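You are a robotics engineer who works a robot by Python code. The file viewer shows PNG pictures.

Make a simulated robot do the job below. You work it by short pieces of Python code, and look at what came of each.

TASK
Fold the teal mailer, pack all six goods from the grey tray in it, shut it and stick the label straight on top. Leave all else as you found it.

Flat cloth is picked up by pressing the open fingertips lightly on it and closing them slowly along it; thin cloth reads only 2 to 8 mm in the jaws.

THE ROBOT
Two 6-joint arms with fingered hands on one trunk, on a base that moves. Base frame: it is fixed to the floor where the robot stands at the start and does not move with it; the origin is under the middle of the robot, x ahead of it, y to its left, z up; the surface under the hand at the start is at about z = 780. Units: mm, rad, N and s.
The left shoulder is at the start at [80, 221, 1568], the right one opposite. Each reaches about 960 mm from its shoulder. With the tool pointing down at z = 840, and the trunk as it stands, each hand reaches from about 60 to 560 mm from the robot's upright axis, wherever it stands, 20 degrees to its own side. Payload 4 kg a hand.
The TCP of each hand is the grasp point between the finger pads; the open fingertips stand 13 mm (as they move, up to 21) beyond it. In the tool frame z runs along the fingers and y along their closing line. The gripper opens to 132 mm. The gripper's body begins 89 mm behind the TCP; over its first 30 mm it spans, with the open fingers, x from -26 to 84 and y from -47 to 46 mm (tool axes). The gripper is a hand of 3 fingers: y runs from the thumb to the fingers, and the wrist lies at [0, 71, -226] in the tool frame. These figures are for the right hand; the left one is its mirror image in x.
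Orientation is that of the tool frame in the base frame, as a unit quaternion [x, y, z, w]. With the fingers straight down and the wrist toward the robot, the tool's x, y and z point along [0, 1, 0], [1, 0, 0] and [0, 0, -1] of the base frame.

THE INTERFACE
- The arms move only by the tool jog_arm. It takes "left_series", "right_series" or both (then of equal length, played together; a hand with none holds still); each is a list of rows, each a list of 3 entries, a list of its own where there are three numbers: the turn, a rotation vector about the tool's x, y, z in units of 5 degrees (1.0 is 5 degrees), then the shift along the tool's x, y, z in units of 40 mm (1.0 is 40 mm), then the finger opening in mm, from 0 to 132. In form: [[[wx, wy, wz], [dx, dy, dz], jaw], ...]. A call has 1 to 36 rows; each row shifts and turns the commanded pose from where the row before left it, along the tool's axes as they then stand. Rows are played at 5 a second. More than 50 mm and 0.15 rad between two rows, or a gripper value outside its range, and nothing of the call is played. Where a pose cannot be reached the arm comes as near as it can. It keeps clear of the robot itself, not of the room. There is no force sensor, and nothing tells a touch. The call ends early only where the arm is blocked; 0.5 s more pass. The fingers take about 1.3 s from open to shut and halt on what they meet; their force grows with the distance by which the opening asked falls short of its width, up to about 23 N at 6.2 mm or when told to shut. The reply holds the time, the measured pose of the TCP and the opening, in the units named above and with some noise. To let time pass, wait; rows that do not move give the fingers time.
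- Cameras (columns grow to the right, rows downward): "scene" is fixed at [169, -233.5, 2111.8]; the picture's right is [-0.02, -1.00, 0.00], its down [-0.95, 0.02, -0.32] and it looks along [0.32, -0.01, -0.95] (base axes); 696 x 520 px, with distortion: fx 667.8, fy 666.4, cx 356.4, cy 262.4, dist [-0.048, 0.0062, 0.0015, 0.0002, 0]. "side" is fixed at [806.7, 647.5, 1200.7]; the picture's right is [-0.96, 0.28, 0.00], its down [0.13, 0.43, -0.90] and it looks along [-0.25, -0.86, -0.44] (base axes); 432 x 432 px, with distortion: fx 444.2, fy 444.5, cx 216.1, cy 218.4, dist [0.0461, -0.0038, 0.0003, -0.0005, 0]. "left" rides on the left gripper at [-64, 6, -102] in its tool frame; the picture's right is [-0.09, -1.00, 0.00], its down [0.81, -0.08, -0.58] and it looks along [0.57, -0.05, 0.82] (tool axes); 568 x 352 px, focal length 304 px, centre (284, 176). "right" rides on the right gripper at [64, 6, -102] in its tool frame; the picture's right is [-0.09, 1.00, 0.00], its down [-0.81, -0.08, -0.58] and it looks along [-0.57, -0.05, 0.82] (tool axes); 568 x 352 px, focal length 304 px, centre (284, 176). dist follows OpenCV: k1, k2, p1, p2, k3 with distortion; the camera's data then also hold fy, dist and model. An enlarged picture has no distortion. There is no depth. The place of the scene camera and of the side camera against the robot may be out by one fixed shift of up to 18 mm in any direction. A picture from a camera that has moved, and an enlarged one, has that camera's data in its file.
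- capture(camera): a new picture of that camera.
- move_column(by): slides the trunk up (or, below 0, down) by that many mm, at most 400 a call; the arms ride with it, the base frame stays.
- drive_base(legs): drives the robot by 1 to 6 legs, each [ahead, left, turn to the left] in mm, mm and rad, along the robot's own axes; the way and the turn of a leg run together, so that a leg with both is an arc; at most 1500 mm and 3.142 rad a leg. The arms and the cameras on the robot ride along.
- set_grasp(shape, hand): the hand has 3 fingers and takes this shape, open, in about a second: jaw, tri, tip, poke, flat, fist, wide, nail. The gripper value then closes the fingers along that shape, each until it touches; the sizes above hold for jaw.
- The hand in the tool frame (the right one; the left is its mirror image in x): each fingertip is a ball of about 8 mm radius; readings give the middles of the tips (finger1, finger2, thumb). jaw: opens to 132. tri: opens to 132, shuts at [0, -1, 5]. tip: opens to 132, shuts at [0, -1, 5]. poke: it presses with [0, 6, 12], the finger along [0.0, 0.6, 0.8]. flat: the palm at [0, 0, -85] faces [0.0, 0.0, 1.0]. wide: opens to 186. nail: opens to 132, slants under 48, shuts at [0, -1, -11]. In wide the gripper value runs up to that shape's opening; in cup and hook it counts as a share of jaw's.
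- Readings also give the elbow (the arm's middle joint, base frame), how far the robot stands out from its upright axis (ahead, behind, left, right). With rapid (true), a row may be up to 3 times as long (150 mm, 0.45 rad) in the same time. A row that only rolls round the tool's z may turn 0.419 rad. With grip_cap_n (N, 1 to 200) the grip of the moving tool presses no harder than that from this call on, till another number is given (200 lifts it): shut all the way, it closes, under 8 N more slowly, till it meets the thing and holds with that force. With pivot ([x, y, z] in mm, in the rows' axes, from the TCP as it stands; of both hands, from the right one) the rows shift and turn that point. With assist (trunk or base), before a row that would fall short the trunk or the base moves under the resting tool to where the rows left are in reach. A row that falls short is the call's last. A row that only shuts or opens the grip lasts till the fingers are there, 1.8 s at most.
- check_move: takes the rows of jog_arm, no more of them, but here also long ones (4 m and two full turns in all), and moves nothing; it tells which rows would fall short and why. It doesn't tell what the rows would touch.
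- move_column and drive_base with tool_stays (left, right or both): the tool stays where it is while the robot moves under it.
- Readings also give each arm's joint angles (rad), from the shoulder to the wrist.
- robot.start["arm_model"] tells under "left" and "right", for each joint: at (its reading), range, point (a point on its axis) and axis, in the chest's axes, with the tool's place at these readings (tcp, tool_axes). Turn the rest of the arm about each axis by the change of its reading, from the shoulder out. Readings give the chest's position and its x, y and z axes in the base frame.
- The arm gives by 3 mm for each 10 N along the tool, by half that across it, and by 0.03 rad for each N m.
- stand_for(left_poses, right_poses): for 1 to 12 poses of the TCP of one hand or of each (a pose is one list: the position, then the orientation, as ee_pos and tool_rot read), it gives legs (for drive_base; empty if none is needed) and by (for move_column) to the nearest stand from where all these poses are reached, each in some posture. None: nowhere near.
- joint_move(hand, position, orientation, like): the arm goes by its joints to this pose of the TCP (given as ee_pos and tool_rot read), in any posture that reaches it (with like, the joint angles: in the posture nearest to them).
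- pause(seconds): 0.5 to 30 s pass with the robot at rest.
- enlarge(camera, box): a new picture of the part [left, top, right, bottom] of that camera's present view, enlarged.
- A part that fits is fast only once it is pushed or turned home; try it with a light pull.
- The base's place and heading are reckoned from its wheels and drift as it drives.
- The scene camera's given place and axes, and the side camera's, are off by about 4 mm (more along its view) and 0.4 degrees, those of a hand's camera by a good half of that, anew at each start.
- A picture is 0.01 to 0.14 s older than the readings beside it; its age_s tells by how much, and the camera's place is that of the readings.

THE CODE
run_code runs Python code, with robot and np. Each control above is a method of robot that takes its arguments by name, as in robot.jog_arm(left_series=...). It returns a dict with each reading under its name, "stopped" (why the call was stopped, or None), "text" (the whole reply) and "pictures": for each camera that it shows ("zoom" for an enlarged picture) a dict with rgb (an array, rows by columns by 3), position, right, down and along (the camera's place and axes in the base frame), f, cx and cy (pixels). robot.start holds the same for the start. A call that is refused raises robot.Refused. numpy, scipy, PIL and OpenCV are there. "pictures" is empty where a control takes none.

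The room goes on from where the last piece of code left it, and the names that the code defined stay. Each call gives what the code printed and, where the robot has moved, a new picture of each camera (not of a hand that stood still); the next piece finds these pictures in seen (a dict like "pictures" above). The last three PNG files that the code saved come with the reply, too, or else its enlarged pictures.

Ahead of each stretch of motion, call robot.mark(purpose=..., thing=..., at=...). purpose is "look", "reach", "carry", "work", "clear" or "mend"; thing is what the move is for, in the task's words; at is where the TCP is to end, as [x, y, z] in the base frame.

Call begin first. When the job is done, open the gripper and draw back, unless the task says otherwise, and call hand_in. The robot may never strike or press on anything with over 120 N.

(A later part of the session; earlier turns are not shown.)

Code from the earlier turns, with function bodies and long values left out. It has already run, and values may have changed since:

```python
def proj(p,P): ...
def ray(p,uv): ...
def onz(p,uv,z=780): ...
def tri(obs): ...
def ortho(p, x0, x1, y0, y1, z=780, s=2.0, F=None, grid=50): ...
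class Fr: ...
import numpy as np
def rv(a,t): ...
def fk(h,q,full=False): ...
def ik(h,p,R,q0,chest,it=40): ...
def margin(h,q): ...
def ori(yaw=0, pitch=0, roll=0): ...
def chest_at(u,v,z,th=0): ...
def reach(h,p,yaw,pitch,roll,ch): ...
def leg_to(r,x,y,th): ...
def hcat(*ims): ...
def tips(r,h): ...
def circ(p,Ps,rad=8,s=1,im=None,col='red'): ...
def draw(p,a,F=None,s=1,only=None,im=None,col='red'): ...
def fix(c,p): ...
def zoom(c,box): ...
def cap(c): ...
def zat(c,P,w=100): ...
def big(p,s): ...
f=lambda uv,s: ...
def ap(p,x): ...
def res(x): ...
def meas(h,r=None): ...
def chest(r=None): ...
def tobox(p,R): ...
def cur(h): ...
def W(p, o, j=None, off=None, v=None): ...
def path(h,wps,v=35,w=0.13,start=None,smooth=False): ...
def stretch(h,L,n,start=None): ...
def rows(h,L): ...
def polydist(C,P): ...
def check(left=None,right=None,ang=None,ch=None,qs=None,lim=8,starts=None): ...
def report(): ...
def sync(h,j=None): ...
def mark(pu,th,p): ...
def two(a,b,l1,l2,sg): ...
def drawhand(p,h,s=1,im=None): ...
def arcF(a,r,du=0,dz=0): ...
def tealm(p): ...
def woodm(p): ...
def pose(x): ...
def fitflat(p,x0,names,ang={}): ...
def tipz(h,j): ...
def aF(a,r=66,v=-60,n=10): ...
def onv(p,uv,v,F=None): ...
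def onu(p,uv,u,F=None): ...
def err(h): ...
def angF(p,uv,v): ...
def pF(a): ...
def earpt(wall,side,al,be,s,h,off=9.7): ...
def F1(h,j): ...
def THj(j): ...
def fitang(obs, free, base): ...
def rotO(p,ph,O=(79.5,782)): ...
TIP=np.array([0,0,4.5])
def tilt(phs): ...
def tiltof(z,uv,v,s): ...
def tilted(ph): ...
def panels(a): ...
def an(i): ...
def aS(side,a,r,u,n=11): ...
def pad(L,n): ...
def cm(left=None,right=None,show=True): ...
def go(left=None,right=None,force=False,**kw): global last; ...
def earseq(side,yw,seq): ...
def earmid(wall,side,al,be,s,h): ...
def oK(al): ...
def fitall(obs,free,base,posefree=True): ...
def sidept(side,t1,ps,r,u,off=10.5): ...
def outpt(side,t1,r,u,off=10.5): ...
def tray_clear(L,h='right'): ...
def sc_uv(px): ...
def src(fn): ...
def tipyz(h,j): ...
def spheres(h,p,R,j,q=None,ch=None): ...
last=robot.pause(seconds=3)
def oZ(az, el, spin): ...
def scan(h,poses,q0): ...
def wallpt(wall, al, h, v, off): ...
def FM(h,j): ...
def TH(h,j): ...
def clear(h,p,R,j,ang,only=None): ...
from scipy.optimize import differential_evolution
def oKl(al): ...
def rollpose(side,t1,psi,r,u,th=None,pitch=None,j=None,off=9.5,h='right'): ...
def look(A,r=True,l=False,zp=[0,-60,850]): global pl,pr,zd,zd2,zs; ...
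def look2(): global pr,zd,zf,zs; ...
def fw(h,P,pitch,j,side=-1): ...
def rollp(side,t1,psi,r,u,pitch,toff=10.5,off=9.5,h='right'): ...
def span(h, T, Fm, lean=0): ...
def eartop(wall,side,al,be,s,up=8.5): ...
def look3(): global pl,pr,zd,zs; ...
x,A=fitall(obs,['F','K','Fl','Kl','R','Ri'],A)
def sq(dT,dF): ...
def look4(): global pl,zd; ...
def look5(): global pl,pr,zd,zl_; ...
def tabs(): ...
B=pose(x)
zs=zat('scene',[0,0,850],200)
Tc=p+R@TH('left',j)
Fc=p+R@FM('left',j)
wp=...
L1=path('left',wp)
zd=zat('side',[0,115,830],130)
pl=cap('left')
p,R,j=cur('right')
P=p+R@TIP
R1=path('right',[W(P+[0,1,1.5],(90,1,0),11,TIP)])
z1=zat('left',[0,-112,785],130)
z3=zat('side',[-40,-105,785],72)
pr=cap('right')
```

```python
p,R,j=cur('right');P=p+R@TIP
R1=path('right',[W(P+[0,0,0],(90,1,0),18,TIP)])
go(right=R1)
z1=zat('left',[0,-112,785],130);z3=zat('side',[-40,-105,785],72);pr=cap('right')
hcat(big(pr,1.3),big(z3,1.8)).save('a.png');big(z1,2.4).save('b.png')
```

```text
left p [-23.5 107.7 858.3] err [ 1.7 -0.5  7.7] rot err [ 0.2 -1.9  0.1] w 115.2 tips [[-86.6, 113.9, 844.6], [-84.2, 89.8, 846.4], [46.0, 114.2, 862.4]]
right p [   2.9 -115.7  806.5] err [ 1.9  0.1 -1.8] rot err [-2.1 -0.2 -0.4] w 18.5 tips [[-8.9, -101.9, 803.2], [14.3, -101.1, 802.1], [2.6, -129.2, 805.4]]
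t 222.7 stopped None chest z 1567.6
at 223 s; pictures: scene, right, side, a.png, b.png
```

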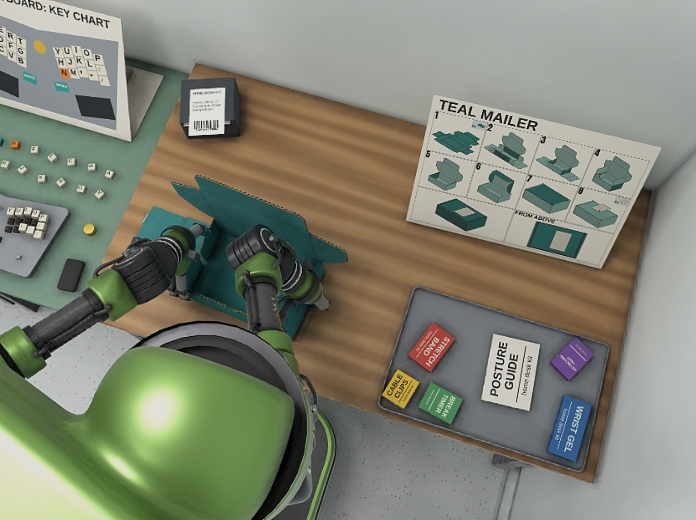

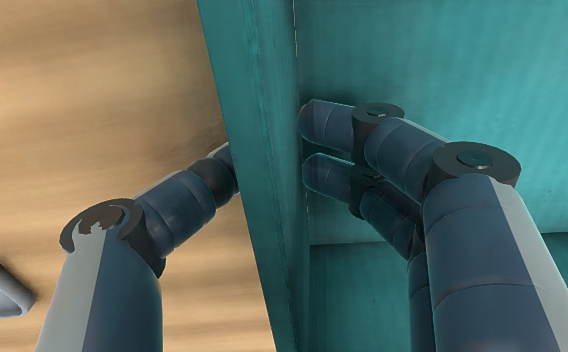

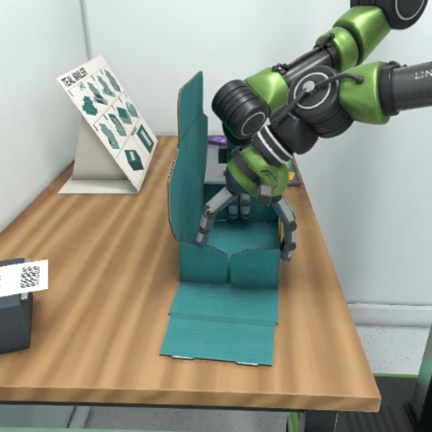

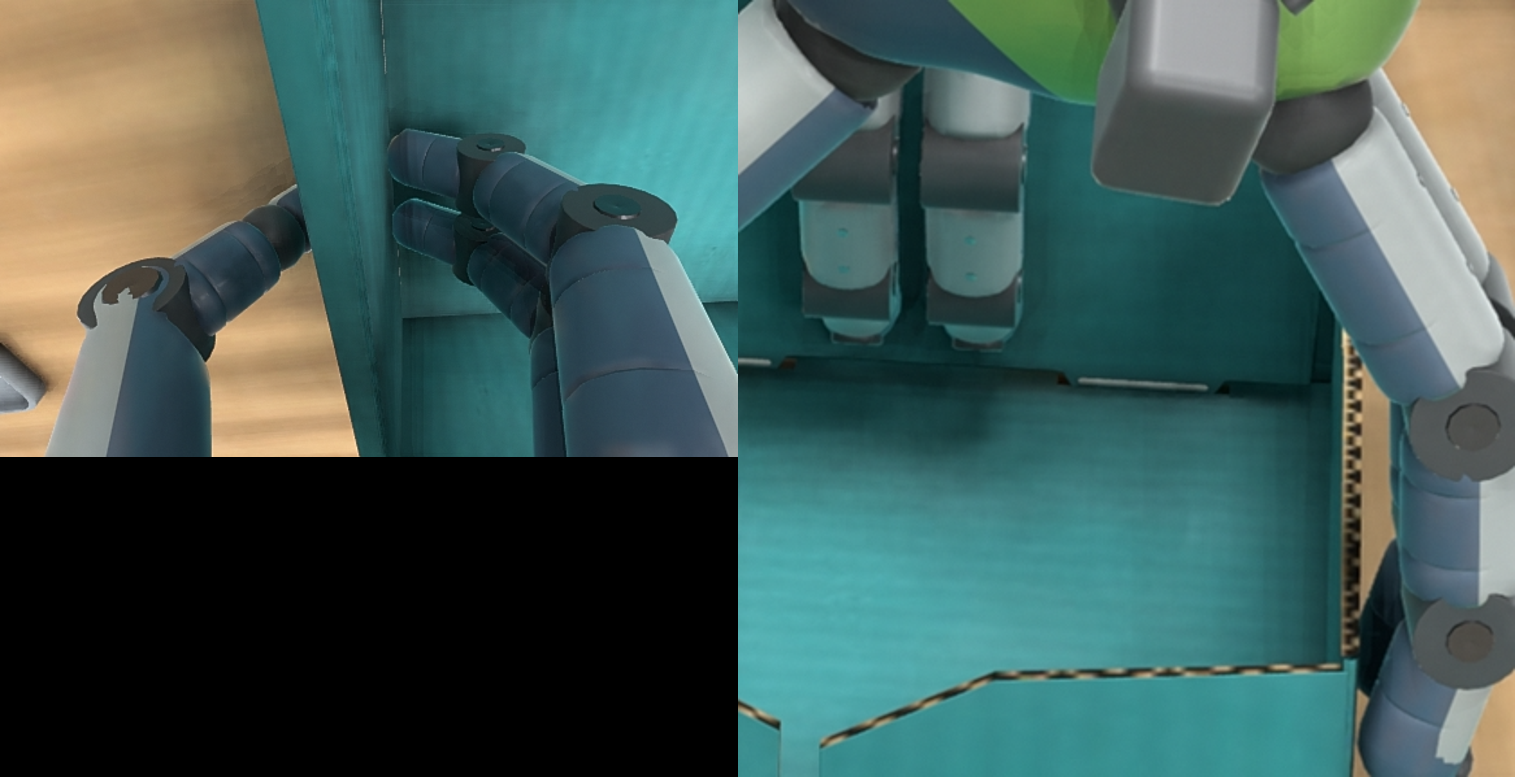

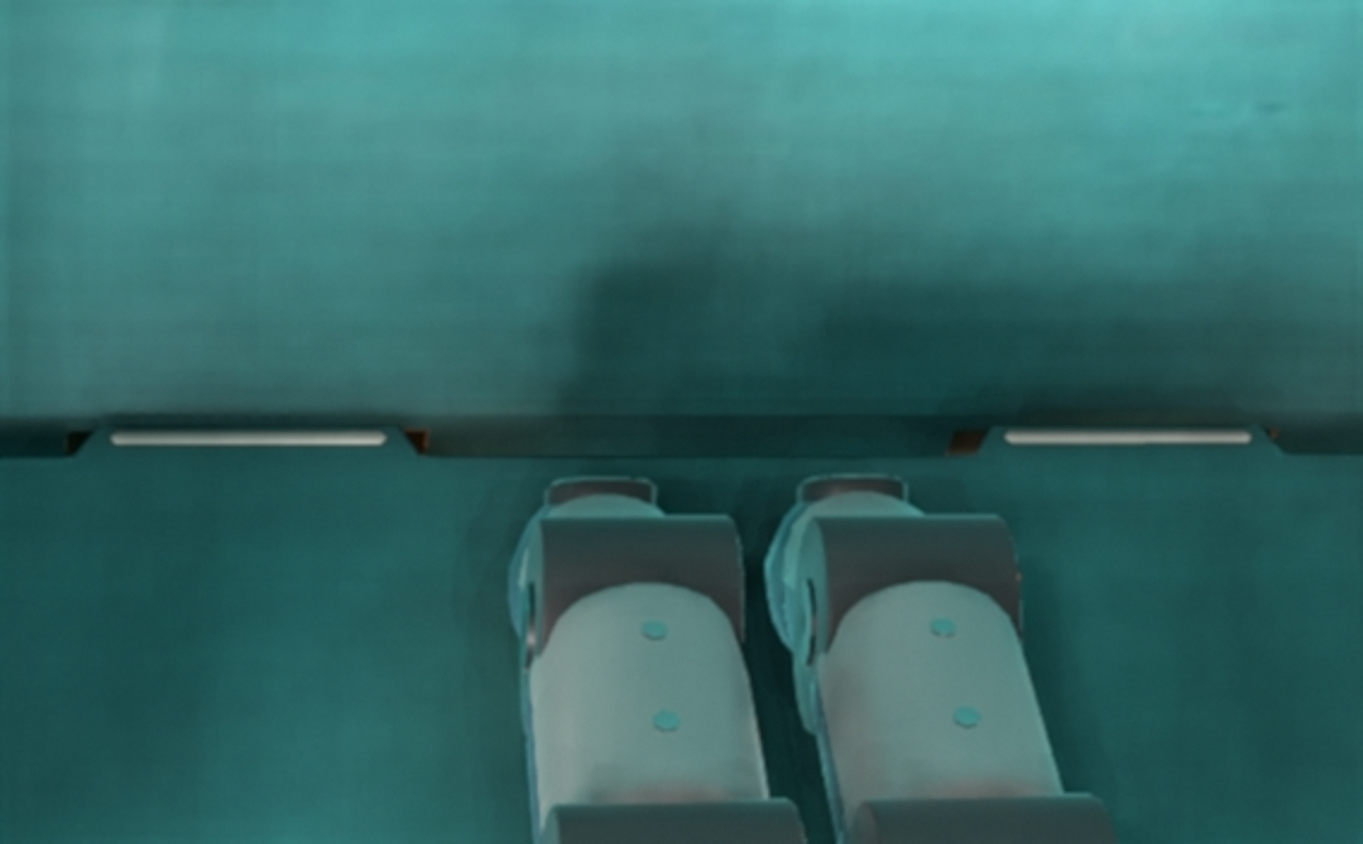

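```python
A.update(K=90.5,F=91,lid=3,R=90,Ri=180)
ch=chest();qL=np.array(last['left_joint angles']);qR=np.array(last['right_joint angles'])
def full(h,p,R,j,q0):
    q,e=ik(h,B(p),B.R@R,q0,ch,it=25);S,nm=spheres(h,p,R,j,q,ch);return S,nm,margin(h,q).min(),e,q
def pairmin(S1,n1,S2,n2):
    D=np.linalg.norm(S1[:,None,:3]-S2[None,:,:3],axis=2)-S1[:,None,3]-S2[None,:,3];a,c=np.unravel_index(D.argmin(),D.shape);return D[a,c],n1[a],n2[c]
def panmin(S,nm,PP,skip=()):
    best=(1e9,)
    for pn,P in PP.items():
        d=polydist(S[:,:3],P)-S[:,3]-1.5
        for k in range(len(S)):
            if (nm[k],pn) in skip or (nm[k],'*') in skip: d[k]=1e9
        k=d.argmin()
        if d[k]<best[0]: best=(d[k],nm[k],pn)
    return best
PP={k:v for k,v in panels(A).items() if k in('F','K','lid','Dr','Dl','T','R','Ri','base')}
skipR={(n,p) for n in('f1tip','f2tip','f1d','f2d','thtip','thd') for p in('R','Ri','base')}
skipL={(n,p) for n in('f1tip','f2tip','f1d','f2d') for p in('R','Ri')}
qL0=np.array([-0.6,-0.1,0,1.3,-0.5,-1.3,-0.6])
def obj(x,pr=False):
    rp,rr,uL,yaw,pt,rl,j=x
    w=W([2,-117,805],(90,rp,-rr),8,TIP);S1,n1,m1,e1,q1=full('right',w[0],w[1],8,qR)
    v=W([uL,-115,873],(yaw,pt,rl),j,FM('left',j));S2,n2,m2,e2,q2=full('left',v[0],v[1],j,qL0)
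    a=pairmin(S1,n1,S2,n2);b=panmin(S1,n1,PP,skipR);c=panmin(S2,n2,PP,skipL)
    if pr: print(x.round(1),a,b,c,round(m1,2),round(m2,2),q2.round(2))
    return -min(a[0],b[0]+6,c[0]+6)+100*max(0,.25-m1)+100*max(0,.25-m2)+1000*(e1+e2)+0.15*rp+0.1*rr+0.15*abs(rl)
r=differential_evolution(obj,[(0,14),(0,28),(30,58),(-105,-75),(25,55),(0,24),(30,70)],maxiter=14,popsize=7,seed=2,polish=False);obj(r.x,True)
```

```text
[  0.1  27.5  39.5 -77.1  48.2   3.3  64.5] (np.float64(20.50116811755413), 'wrist', 'wrist') (np.float64(11.87393643435436), 'f1p', 'Ri') (np.float64(11.544655930381325), 'blk', 'lid') 0.52 0.9 [-0.56  0.04  0.    1.21  0.08 -1.11 -0.92]
at 223 s; pictures: none, as the robot has not moved
```

```python
for pt,rl,yw in((36,6,-78),(40,5,-78),(44,4,-77)): obj(np.array([0,27,40,yw,pt,rl,60]),True)
p,R,j=cur('right');P=p+R@TIP;print(P)
P=P+[0,-1.5,1.5]
R1=path('right',[W(P,(90,1,0),0,TIP)])+path('right',[W(P,(90,2,-27),0,TIP)],start=W(P,(90,1,0),0,TIP)[:3],w=0.1)
check(right=R1,ang=A,lim=8)
mark('work','tabs of the right side wall',R1[-1][0])
go(right=R1[:1],grip_cap_n=14);go(right=R1[1:])
z1=zat('left',[0,-112,785],130);zd=zat('side',[0,0,850],220)
hcat(big(z1,1.4),draw(zd,A,s=1.7)).save('a.png')
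```

```text
[  0  27  40 -78  36   6  60] (np.float64(4.402221627996873), 'neck', 'cam') (np.float64(12.05833898446264), 'f1p', 'Ri') (np.float64(9.329402316155331), 'blk', 'lid') 0.52 0.7 [-0.66  0.06  0.    1.26 -0.13 -1.31 -0.76]
[  0  27  40 -78  40   5  60] (np.float64(11.241401990124757), 'neck', 'cam') (np.float64(12.05833898446264), 'f1p', 'Ri') (np.float64(8.910016018960995), 'blk', 'lid') 0.52 0.76 [-0.62  0.05  0.    1.25 -0.06 -1.24 -0.81]
[  0  27  40 -77  44   4  60] (np.float64(15.229306193415852), 'wrist', 'wrist') (np.float64(12.05833898446264), 'f1p', 'Ri') (np.float64(10.57008461254797), 'blk', 'lid') 0.52 0.82 [-0.59  0.04  0.    1.24  0.01 -1.18 -0.85]
[   0.99017217 -115.73462339  803.75400132]
rows 6 margins {'left': (np.float64(0.71), 'j7', 5), 'right': (np.float64(0.38), 'j6', 0)} max dq {'left': np.float64(0.05), 'right': np.float64(0.12)}
   right/f1tip/Fr (-7.7, 0); right/f1d/Fr (-2.8, 0); right/f1m/Fr (5.9, 0); right/f2tip/Kr (-0.6, 0); right/f2d/Kr (6.9, 5); right/thtip/Kr (-0.4, 4); right/thd/Kr (5.4, 0); right/f1tip/R (1.3, 5); right/f2tip/R (1.3, 5); right/thtip/R (-2.8, 0); right/thd/R (3.2, 0); right/f1tip/Ri (-4.7, 5); right/f1d/Ri (2.7, 3); right/f2tip/Ri (-4.7, 5); right/f2d/Ri (2.7, 4); right/thtip/Ri (3.2, 0); hands ((51.9), 'wrist', 'wrist', 4); right/f2d/Fr (5.3, 5); right/f2m/Fr (4.8, 5); right/f1tip/Kr (7.3, 5); right/f1p/Fr (7.5, 4); right/f2tip/Fr (7.6, 5); right/f1p/Ri (7.8, 5)
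left p [-23.4 107.8 857.9] err [ 1.8 -0.4  7.3] rot err [ 0.2 -1.7  0.1] w 113.6 tips [[-86.5, 113.9, 844.4], [-84.1, 89.9, 846.2], [45.7, 114.3, 862.8]]
right p [ 6.000e-01 -1.199e+02  8.074e+02] err [-0.4 -2.6 -2.4] rot err [-2.1 -0.1 -0.4] w 15.2 tips [[-11.3, -108.5, 804.3], [13.4, -109.4, 804.4], [0.8, -131.6, 806.8]]
t 223.6 stopped None chest z 1567.6
left p [-23.7 107.5 858. ] err [ 1.6 -0.7  7.4] rot err [ 0.2 -1.7  0.1] w 112.7 tips [[-86.9, 113.6, 846.2], [-84.4, 89.7, 846.3], [45.4, 114.1, 862.9]]
right p [ 2.000e-01 -1.201e+02  8.074e+02] err [ 1.3 -2.7 -1.9] rot err [-1.8 -0.1 -0.4] w 9.8 tips [[-8.4, -109.0, 797.3], [13.7, -109.0, 809.2], [1.8, -129.5, 803.9]]
t 226.0 stopped None chest z 1567.6
at 226 s; pictures: scene, right, side, a.png
```

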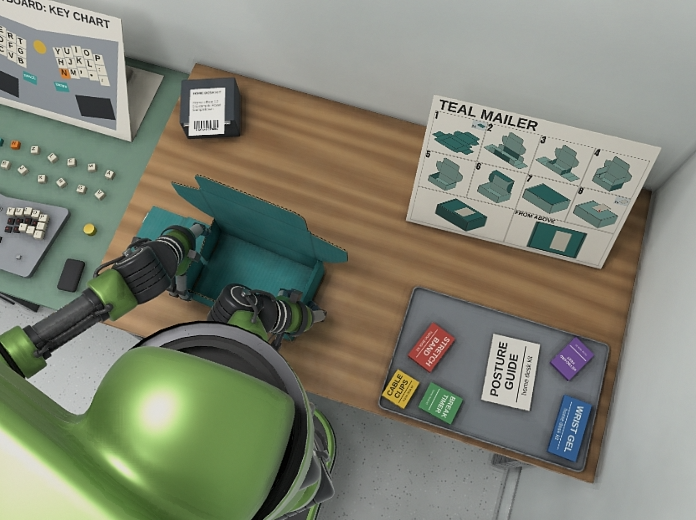

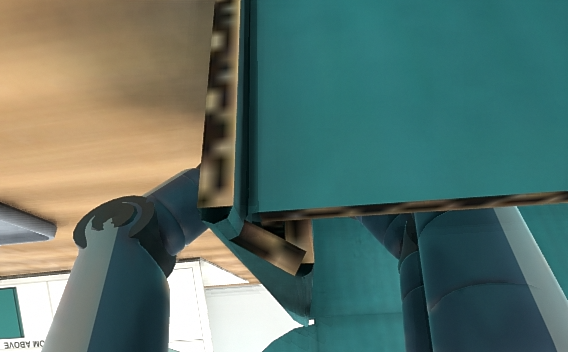

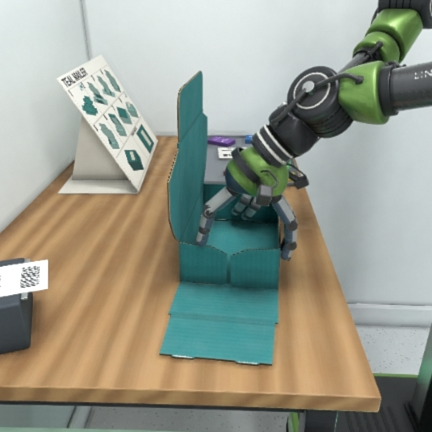

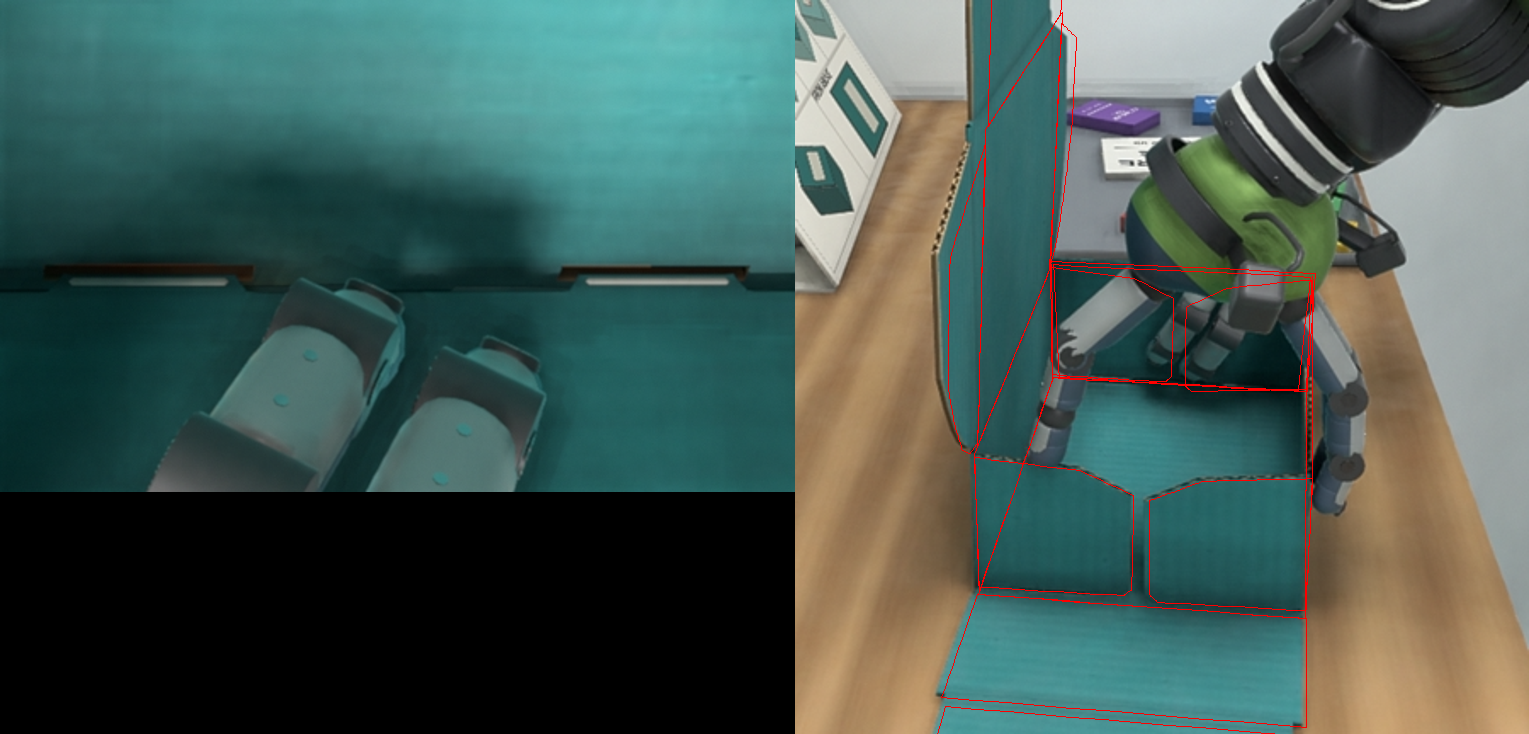

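```python
pr=cap('right');z=zoom('right',[170,180,370,304]);big(z,2).save('a.png')
for uv in((232,240),(296,276),(312,262),(312,222),(200,205),(235,205)): print(uv,onu(pr,np.array(uv,float),-77).round(1))
print(onu(pr,np.array([312,320.]),77).round(1),onu(pr,np.array([297,320.]),77).round(1))
p,R,j=cur('left')
fin=lambda z,v=-114: W([40,v,z],(-78,41,5),60,FM('left',60))
wp=[W(p+[-2,0,12],R,126),W(p+[0,-2,45],(-172,-2,2),120),W([-12,70,915],(-140,12,5),96),W([8,20,912],(-108,26,6),74),W([22,-35,895],(-86,37,6),62),fin(897,-106),fin(884)]
L1=path('left',wp,w=0.14)
for p_,R_,j_ in L1: print((p_+R_@FM('left',j_)).round(0),(p_+R_@TH('left',j_)).round(0),round(j_))
check(left=L1+[fin(868)[:3]],ang=dict(A,lid=2),lim=14);cm(left=L1)
```

```text
(232, 240) [ -77.  -120.6  860.9]
(296, 276) [ -77.  -115.   864.4]
(312, 262) [ -77.  -113.5  863.3]
(312, 222) [ -77.  -113.2  859.7]
(200, 205) [ -77.  -123.9  857.2]
(235, 205) [ -77.  -120.5  857.5]
[  77.  -111.9  861.8] [  77.  -120.   861.4]
[-97. 102. 852.] [ 45. 115. 864.] 126
[-92.  97. 888.] [ 43. 116. 894.] 120
[-86.  82. 895.] [ 42. 115. 894.] 115
[-79.  69. 902.] [ 40. 114. 895.] 110
[-72.  57. 909.] [ 37. 111. 896.] 106
[-64.  45. 915.] [ 34. 108. 897.] 101
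[-55.  35. 922.] [ 31. 104. 899.] 96
[-45.  22. 923.] [ 29.  96. 896.] 92
[-36.  10. 924.] [ 27.  88. 894.] 87
[-26.  -1. 926.] [ 26.  78. 892.] 83
[-16. -11. 927.] [ 24.  68. 890.] 78
[ -7. -20. 927.] [ 23.  57. 888.] 74
[  3. -37. 923.] [ 22.  37. 881.] 70
[ 13. -53. 919.] [ 22.  16. 874.] 66
[ 22. -69. 914.] [ 23.  -6. 867.] 62
[ 31. -88. 906.] [ 27. -27. 857.] 61
[  40. -106.  897.] [ 32. -48. 847.] 60
[  40. -114.  884.] [ 32. -56. 834.] 60
rows 19 margins {'left': (np.float64(0.54), 'j6', 11), 'right': (np.float64(0.56), 'j6', 18)} max dq {'left': np.float64(0.14), 'right': np.float64(0.02)}
   left/f1tip/F (11.1, 0); left/f1d/F (11.0, 0); left/f2tip/F (9.0, 0); left/f2d/F (8.8, 0); left/f1tip/Fl (11.4, 0); left/f1d/Fl (11.6, 0); left/thtip/Kl (0.4, 0); left/thd/Kl (10.8, 0); hands ((6.6), 'cam', 'wrist', 16); left/blk/T (7.6, 11); left/blk/lid (9.2, 12); left/f1tip/R (-2.1, 18); left/f1tip/Ri (-2.1, 18); left/f1tip/Kr (5.2, 18); left/f2tip/Kr (6.4, 18); left/f1d/R (7.8, 18); left/f2tip/R (2.6, 18); left/f2d/R (11.9, 18); left/f1d/Ri (6.7, 18); left/f2tip/Ri (-0.4, 18); left/f2d/Ri (9.5, 18)
check_move: every row is in reach
at 226 s; pictures: scene, side, a.png
```

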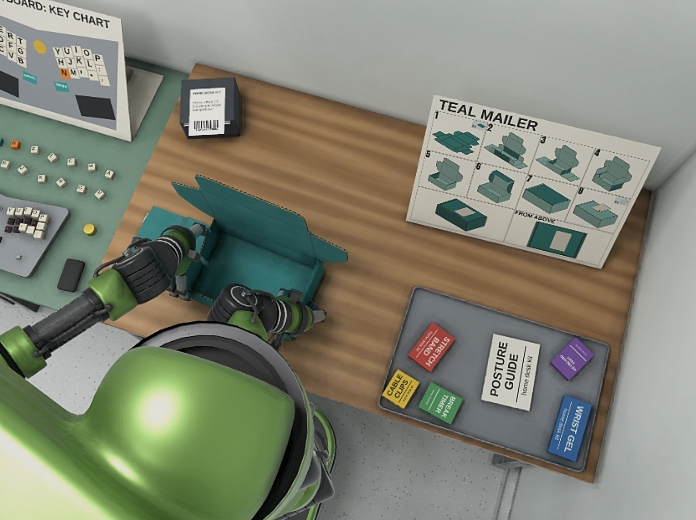

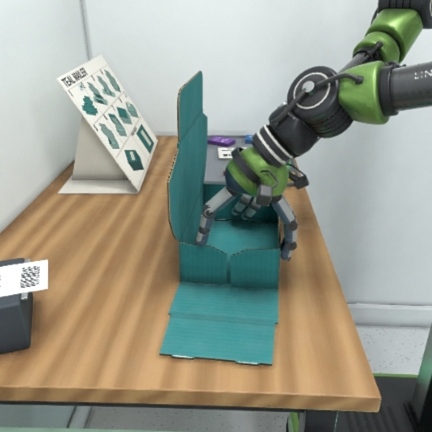

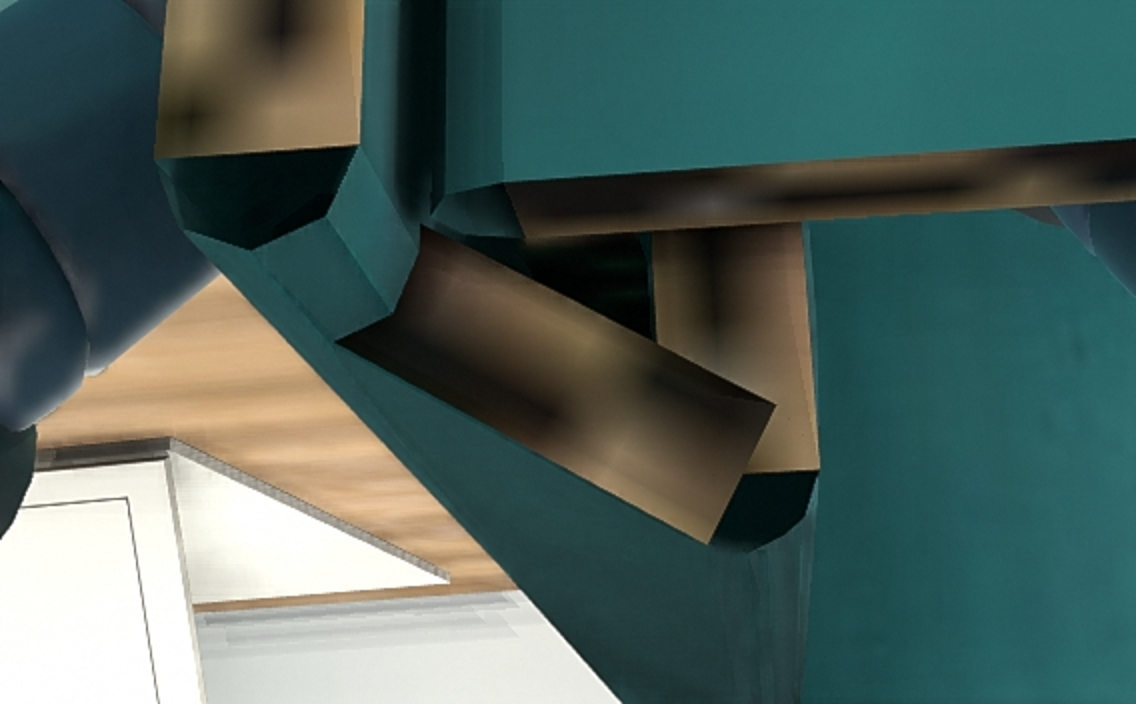

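```python
pr_,Rr_,jr_=cur('right');P=pr_+Rr_@TIP
R1=path('right',[W(P+[0,-1.5,0.5],(90,6,-27),0,TIP)])
fin=lambda z,v=-116: W([40,v,z],(-80,44,5),60,FM('left',60))
wp=[W(p+[-2,0,12],R,126),W(p+[0,-2,45],(-172,-2,2),120),W([-14,70,912],(-140,12,5),96),W([2,20,902],(-108,28,6),74),W([20,-35,880],(-86,41,6),62),fin(888,-104),fin(879)]
L1=path('left',wp,w=0.14)
check(left=L1+[fin(866)[:3]],right=R1,ang=dict(A,lid=2),lim=12)
mark('work','tabs of the right side wall',R1[-1][0])
go(right=R1,grip_cap_n=200)
mark('reach','top of the right side wall',L1[-1][0])
go(left=L1,grip_cap_n=200)
pr=cap('right');z=zoom('right',[150,170,410,331]);pl=cap('left')
hcat(circ(z,tips(last,'left')[:2],8,1.4),circ(pl,tips(last,'left')[:2],8,1.4,draw(pl,A,s=1.4))).save('a.png')
```

```text
rows 20 margins {'left': (np.float64(0.58), 'j6', 11), 'right': (np.float64(0.64), 'j6', 0)} max dq {'left': np.float64(0.12), 'right': np.float64(0.11)}
   left/f1tip/F (11.1, 0); left/f1d/F (11.0, 0); left/f2tip/F (9.0, 0); left/f2d/F (8.8, 0); left/f1tip/Fl (11.4, 0); left/f1d/Fl (11.6, 0); left/thtip/Kl (0.4, 0); left/thd/Kl (10.8, 0); right/f1tip/Fr (-6.1, 0); right/f1d/Fr (-4.6, 0); right/f1m/Fr (3.4, 0); right/f1p/Fr (2.2, 19); right/f2tip/Fr (7.6, 0); right/f2d/Fr (3.9, 0); right/f2m/Fr (1.1, 0); right/f2p/Fr (9.9, 19); right/f1tip/Kr (6.8, 19); right/f2tip/Kr (-2.1, 0); right/f2d/Kr (4.9, 19); right/thtip/Kr (0.9, 0); right/thd/Kr (8.5, 0); right/f1tip/R (-0.2, 19); right/f1d/R (6.7, 0); right/f1p/R (7.7, 19); right/f2tip/R (-0.2, 19); right/f2d/R (6.7, 0); right/f2p/R (10.5, 0); right/thtip/R (-1.3, 19); right/thd/R (5.4, 0); right/f1tip/Ri (-6.2, 19); right/f1d/Ri (0.7, 0); right/f1m/Ri (6.2, 19); right/f1p/Ri (2.1, 0); right/f2tip/Ri (-6.2, 19); right/f2d/Ri (0.7, 0); right/f2m/Ri (6.2, 19); right/f2p/Ri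 (4.7, 0); right/thtip/Ri (4.7, 19); right/thd/Ri (11.4, 0); hands ((26.9), 'f1tip', 'f2m', 19); left/blk/lid (6.9, 17); left/f1tip/R (-4.5, 19); left/f2tip/R (-0.6, 19); left/f1tip/Ri (-2.8, 19); left/f2tip/Ri (-2.6, 19); left/f1tip/Kr (3.2, 19); left/f2tip/Kr (3.7, 19); left/f1d/R (5.4, 19); left/f2d/R (9.0, 19); left/f1d/Ri (4.6, 19); left/f2d/Ri (6.9, 19)
left p [-23.4 107.2 858. ] err [ 1.8 -1.   7.4] rot err [ 0.2 -1.6 -0.1] w 112.7 tips [[-86.6, 113.5, 846.4], [-84.2, 89.5, 846.5], [45.7, 113.5, 862.7]]
right p [  -0.9 -121.5  807.8] err [ 0.1 -2.3 -1.9] rot err [-1.7 -0.3 -0.6] w 9.9 tips [[-9.8, -110.0, 798.4], [12.3, -110.3, 810.3], [0.2, -131.8, 805.3]]
t 226.7 stopped None chest z 1567.6
left p [ 40.  -87.9 861.3] err [ 3.3 -2.6  5. ] rot err [ 0.1 -0.7  0.3] w 59.8 tips [[31.7, -120.8, 882.5], [54.7, -116.7, 884.9], [38.7, -63.0, 831.4]]
right p [-5.000e-01 -1.218e+02  8.088e+02] err [ 0.6 -2.6 -0.9] rot err [-1.9 -0.1 -0.5] w 9.9 tips [[-9.4, -110.3, 799.4], [10.8, -111.4, 811.4], [0.7, -132.0, 806.3]]
t 231.0 stopped None chest z 1567.8
at 231 s; pictures: scene, right, left, side, a.png
```

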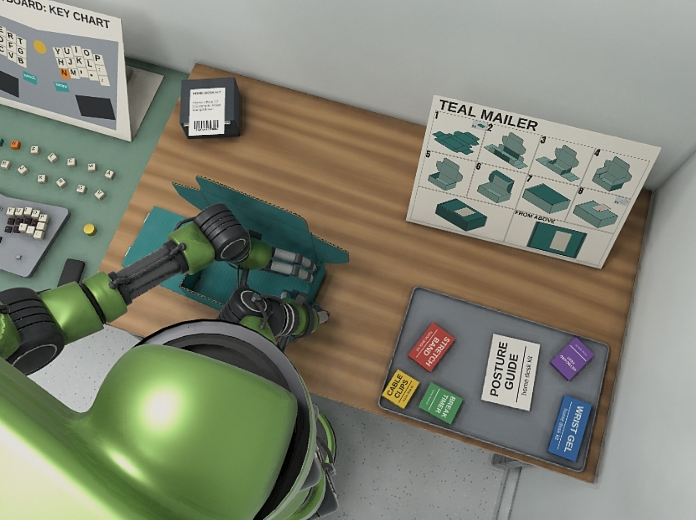

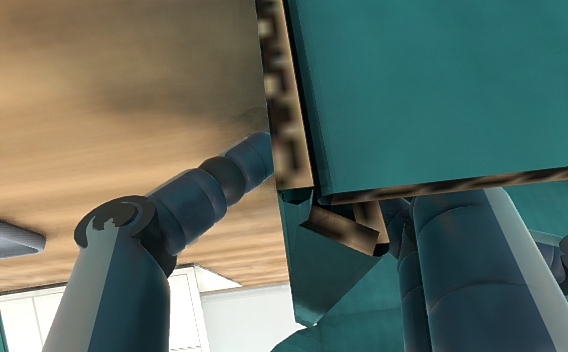

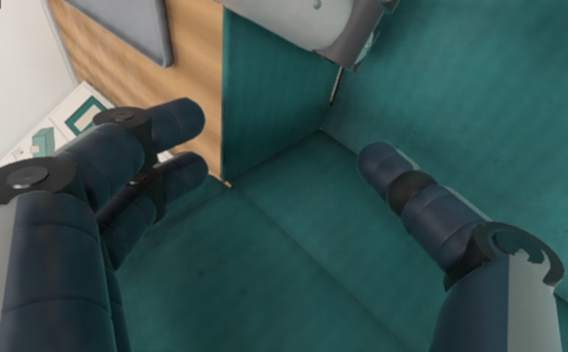

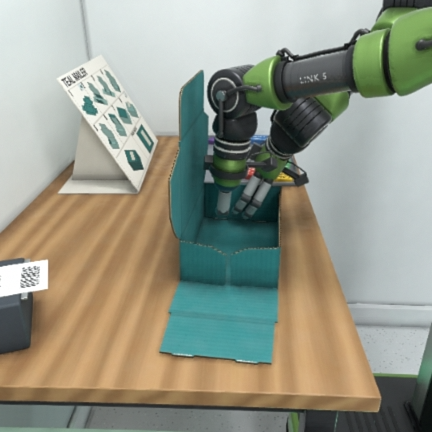

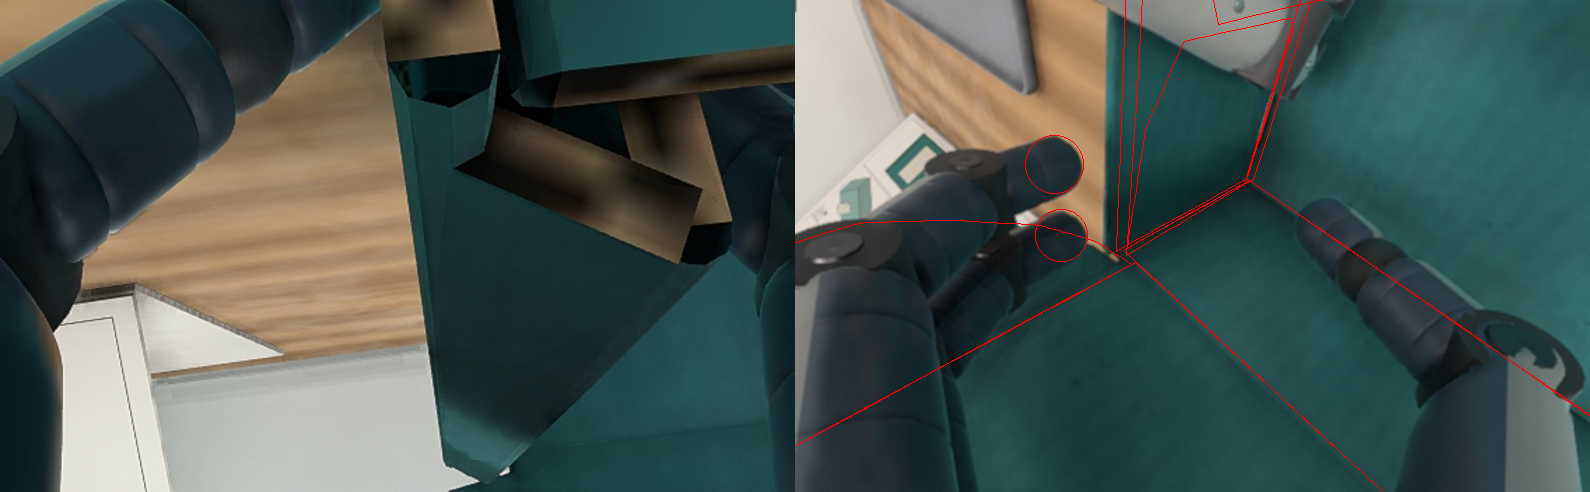

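```python
zz=zoom('left',[190,110,290,200]);big(zz,1.5).save('a.png')
for uv in((455,169),(682,263),(730,222),(443,466),(487,483)):
    print(uv,onu(z,f(uv,1.4),-77 if uv[1]<400 else 77).round(1))
for uv in((222,179),(229,181),(222,20),(232,20)): print(uv,onu(pl,np.array(uv,float),77).round(1) if uv[1]>100 else '',B.inv(onz(pl,np.array(uv,float),863)).round(1))
```

```text
(455, 169) [ -77.  -123.3  860. ]
(682, 263) [ -77.  -117.2  863.5]
(730, 222) [ -77.  -115.6  862.5]
(443, 466) [  77.  -125.8  862.2]
(487, 483) [  77.  -118.6  865.7]
(222, 179) [  77.  -119.5  865.5] [  81.5 -122.8  863. ]
(229, 181) [  77.  -116.2  863.5] [  77.9 -116.9  863. ]
(222, 20)  [-3.000e-01 -1.237e+02  8.630e+02]
(232, 20)  [  -2.3 -118.2  863. ]
at 231 s; pictures: a.png
```

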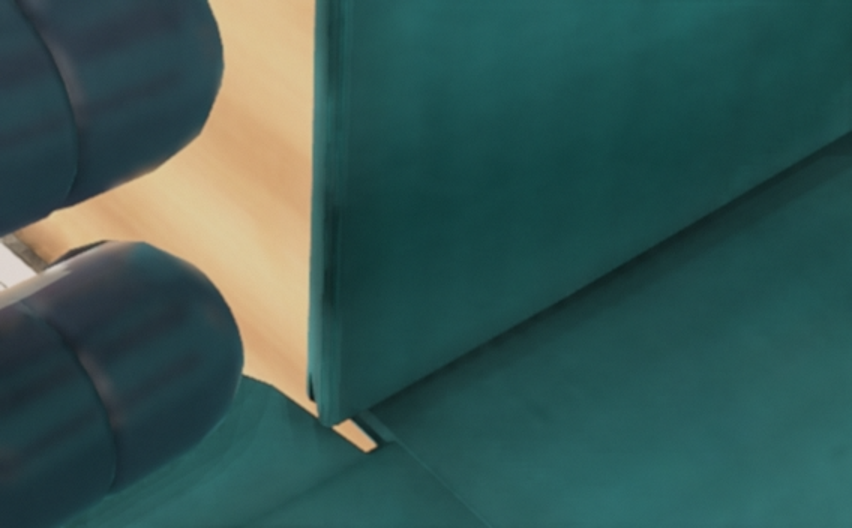

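```python
L1=path('left',[fin(872,-115.5),fin(867,-115.5),fin(863,-115.5),fin(860,-115.5)])
pr_,Rr_,jr_=cur('right');R1=[(pr_,Rr_,jr_)]*2+path('right',[W(pr_+[0,0,-1.5],Rr_,0),W(pr_+[0,0,-3],Rr_,0)])
mark('work','tabs of the right side wall',L1[-1][0])
go(left=L1,right=R1);print(last['text'][-300:])
pr=cap('right');z=zoom('right',[190,140,450,301]);pl=cap('left');z3=zat('side',[-30,-112,800],72)
hcat(big(z,1.4),big(z3,1.7)).save('a.png')
```

```text
left p [ 39.3 -84.7 844.4] err [2.7 0.1 7.1] rot err [-0.7 -0.9  0.1] w 62.6 tips [[30.5, -120.0, 869.4], [55.0, -113.9, 869.9], [38.2, -60.2, 814.2]]
right p [  -0.9 -122.5  807.2] err [ 0.1 -3.3  0.5] rot err [-1.9 -0.1 -0.5] w 9.7 tips [[-10.2, -111.5, 798.5], [10.4, -112.1, 809.8], [0.2, -132.8, 804.7]]
t 232.6 stopped None chest z 1568.4
urn about the tool's z of: [3.84, -1.92]
trunk travel left (down, up): [-821.0, 19.0]
robot x, y, heading: [208.1, 101.3, -0.317]
stands out: [452.0, 290.0, 320.0, 325.0]
chest position: [208.1, 103.3, 1568.4]
chest axes: [[0.9507, -0.3101, -0.0004], [0.3101, 0.9507, 0.0001], [0.0004, -0.0002, 1.0]]
at 233 s; pictures: scene, left, side, a.png
```

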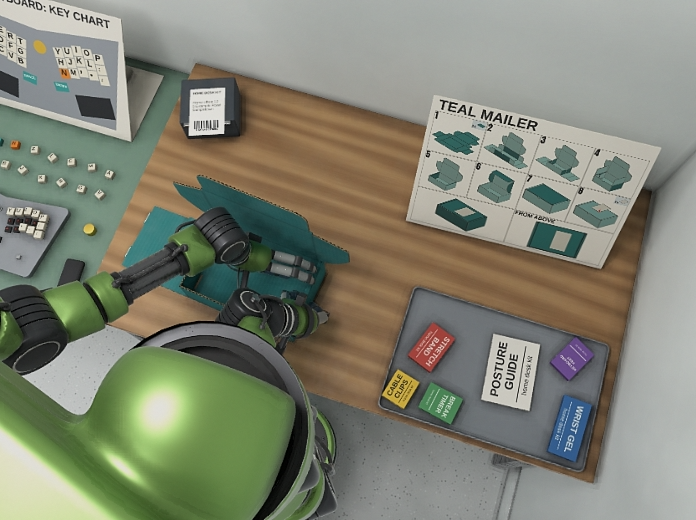

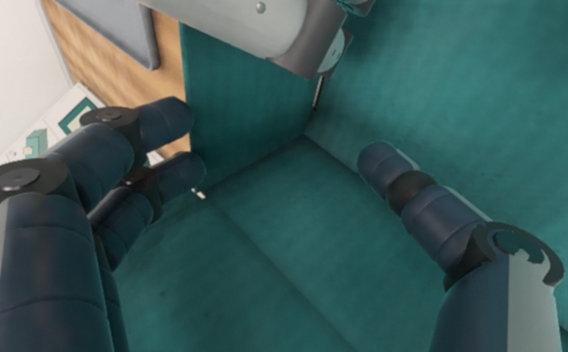

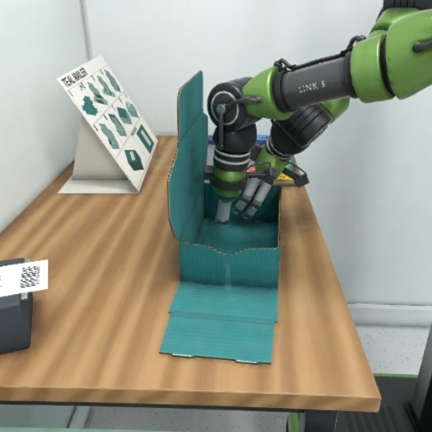

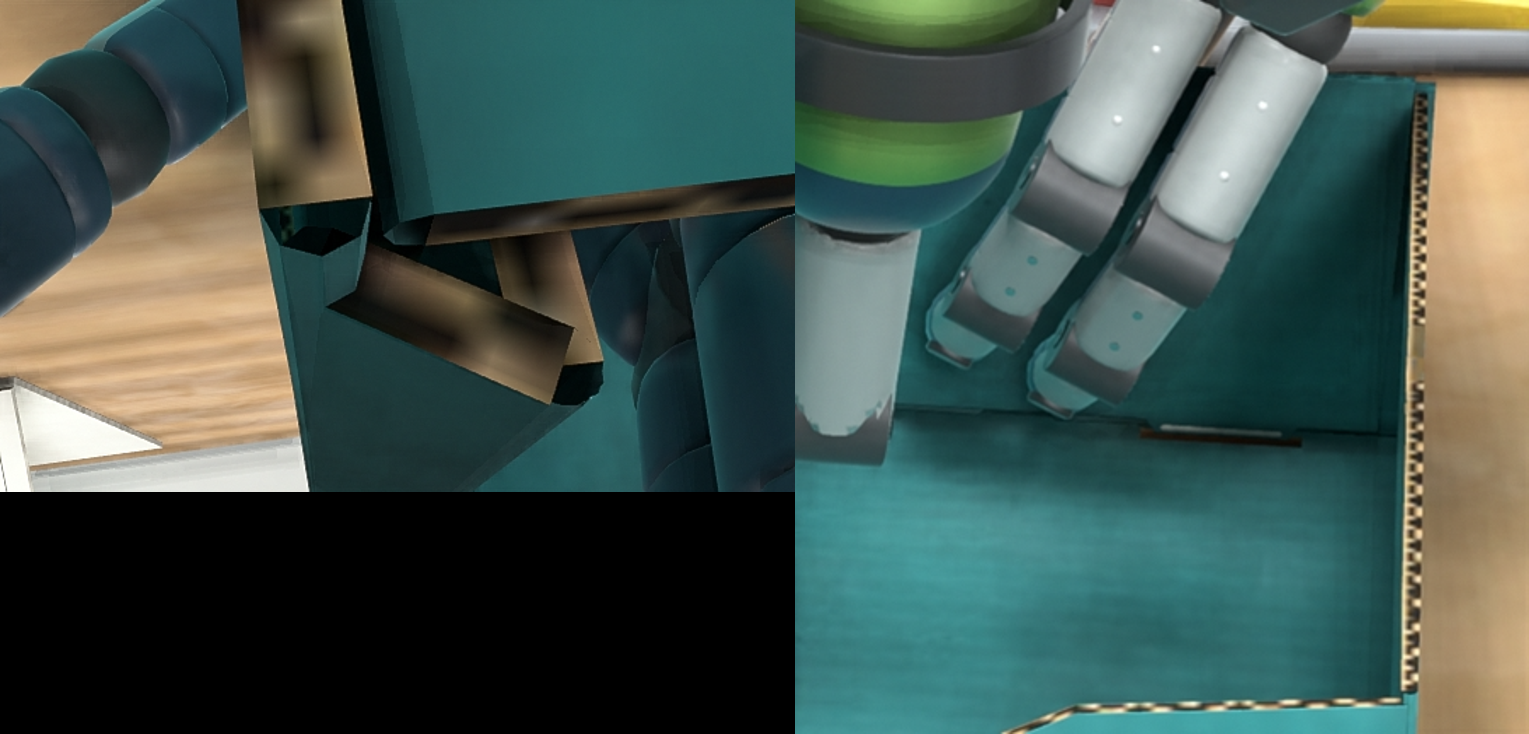

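```python
L1=path('left',[fin(856.5,-116),fin(853,-116.5)])
mark('work','tabs of the right side wall',L1[-1][0])
go(left=L1);print([l for l in last['text'].split('\n') if not any(l.startswith(k) for k in('left','right','t:','trunk','robot x','stands','chest'))])
pr=cap('right');z=zoom('right',[190,140,450,301]);pl=cap('left');z3=zat('side',[-30,-112,800],72)
hcat(big(z,1.4),big(z3,1.7)).save('a.png')
```

```text
left p [ 40.6 -86.1 842.9] err [ 4.  -0.3 12.6] rot err [-1.5 -1.6  0.2] w 63.2 tips [[32.0, -121.8, 868.5], [55.6, -115.8, 869.7], [39.8, -62.0, 812.3]]
right p [  -1.1 -122.7  807.1] err [-0.  -3.5  0.4] rot err [-1.9 -0.2 -0.5] w 9.7 tips [[-10.4, -111.7, 798.4], [10.2, -112.3, 809.7], [0.8, -132.6, 803.8]]
t 233.7 stopped None chest z 1568.3
[]
at 234 s; pictures: scene, side, a.png
```

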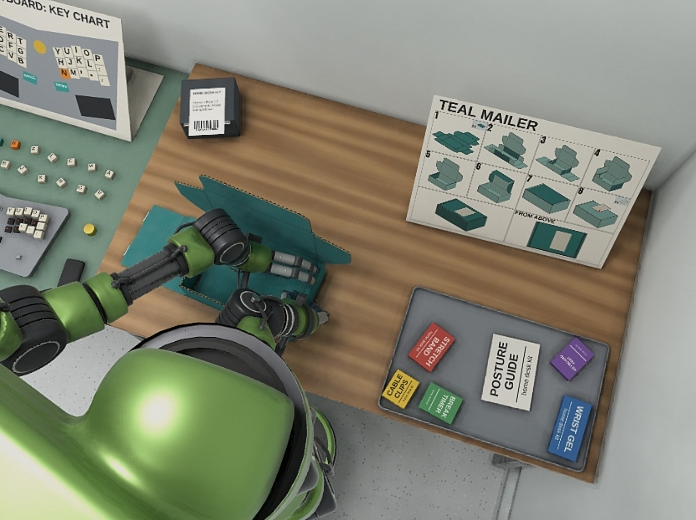

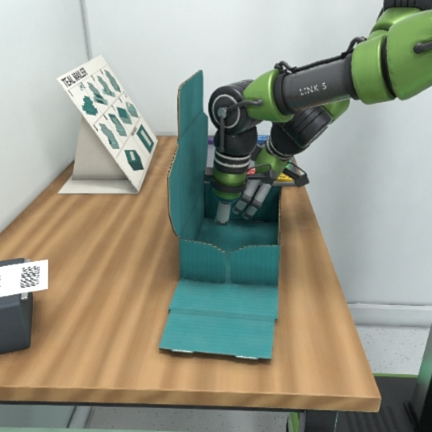

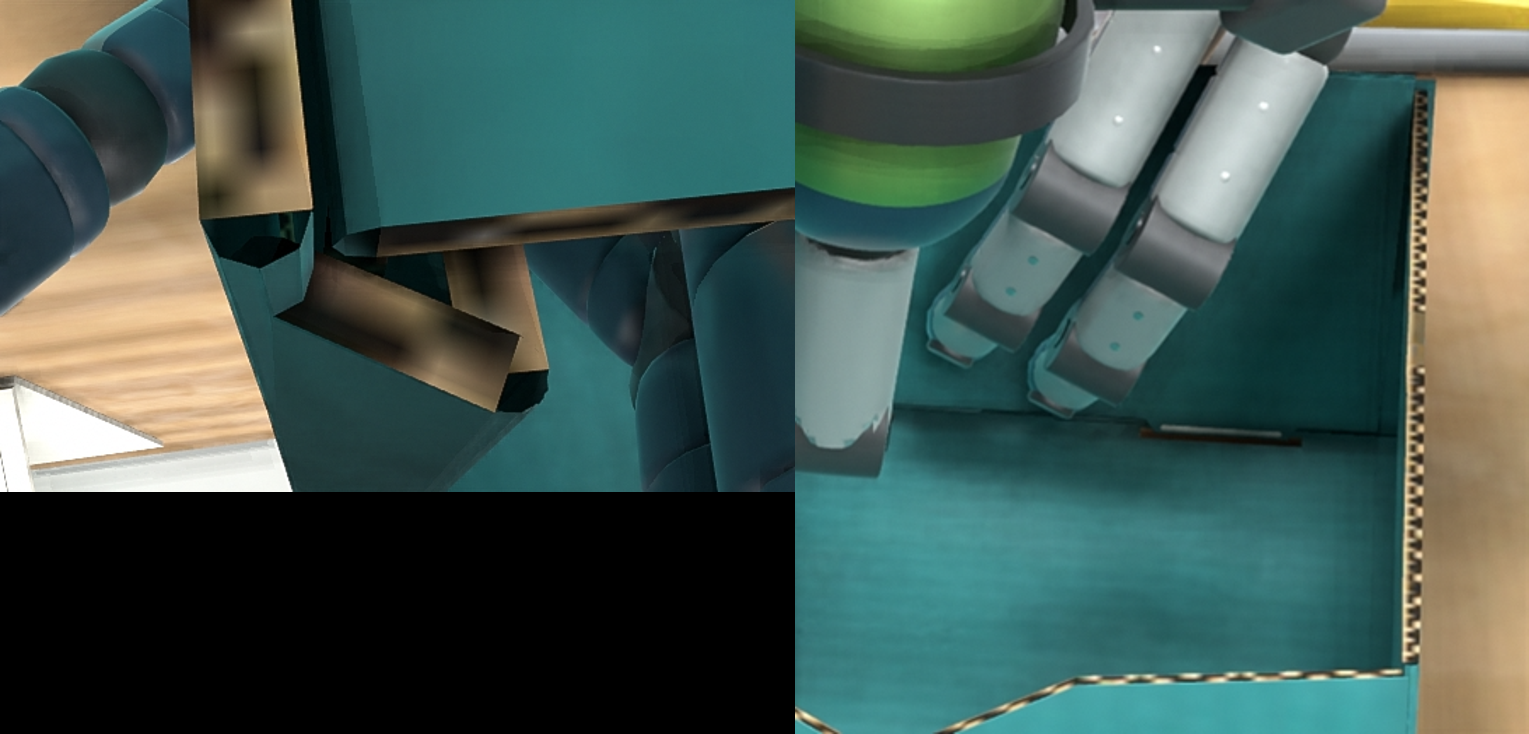

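```python
L1=path('left',[fin(853.5,-114.5)])
pr_,Rr_,jr_=cur('right');R1=[(pr_+[0,0.5,1],Rr_,11.3)]
mark('work','tabs of the right side wall',L1[-1][0])
go(left=L1,right=R1)
def lk():
    global z,z3
    print([l for l in last['text'].split('\n') if not any(l.startswith(k) for k in('left','right','t:','trunk','robot x','stands','chest'))])
    z=zoom('right',[190,140,450,301]);z3=zat('side',[-30,-112,800],72)
    hcat(big(z,1.4),big(z3,1.7)).save('a.png')
lk()
```

```text
left p [ 39.5 -85.9 843.5] err [ 2.9 -2.1 12.7] rot err [-1.5 -1.5 -0.1] w 60.9 tips [[30.5, -118.7, 867.2], [54.3, -114.4, 868.3], [38.8, -61.8, 812.9]]
right p [  -2.4 -121.2  807. ] err [-1.3 -2.5 -0.7] rot err [-1.8 -0.3 -0.4] w 12.3 tips [[-12.0, -109.1, 799.2], [9.2, -108.5, 809.4], [-0.7, -133.8, 803.6]]
t 234.5 stopped None chest z 1568.1
[]
at 235 s; pictures: scene, side, a.png
```

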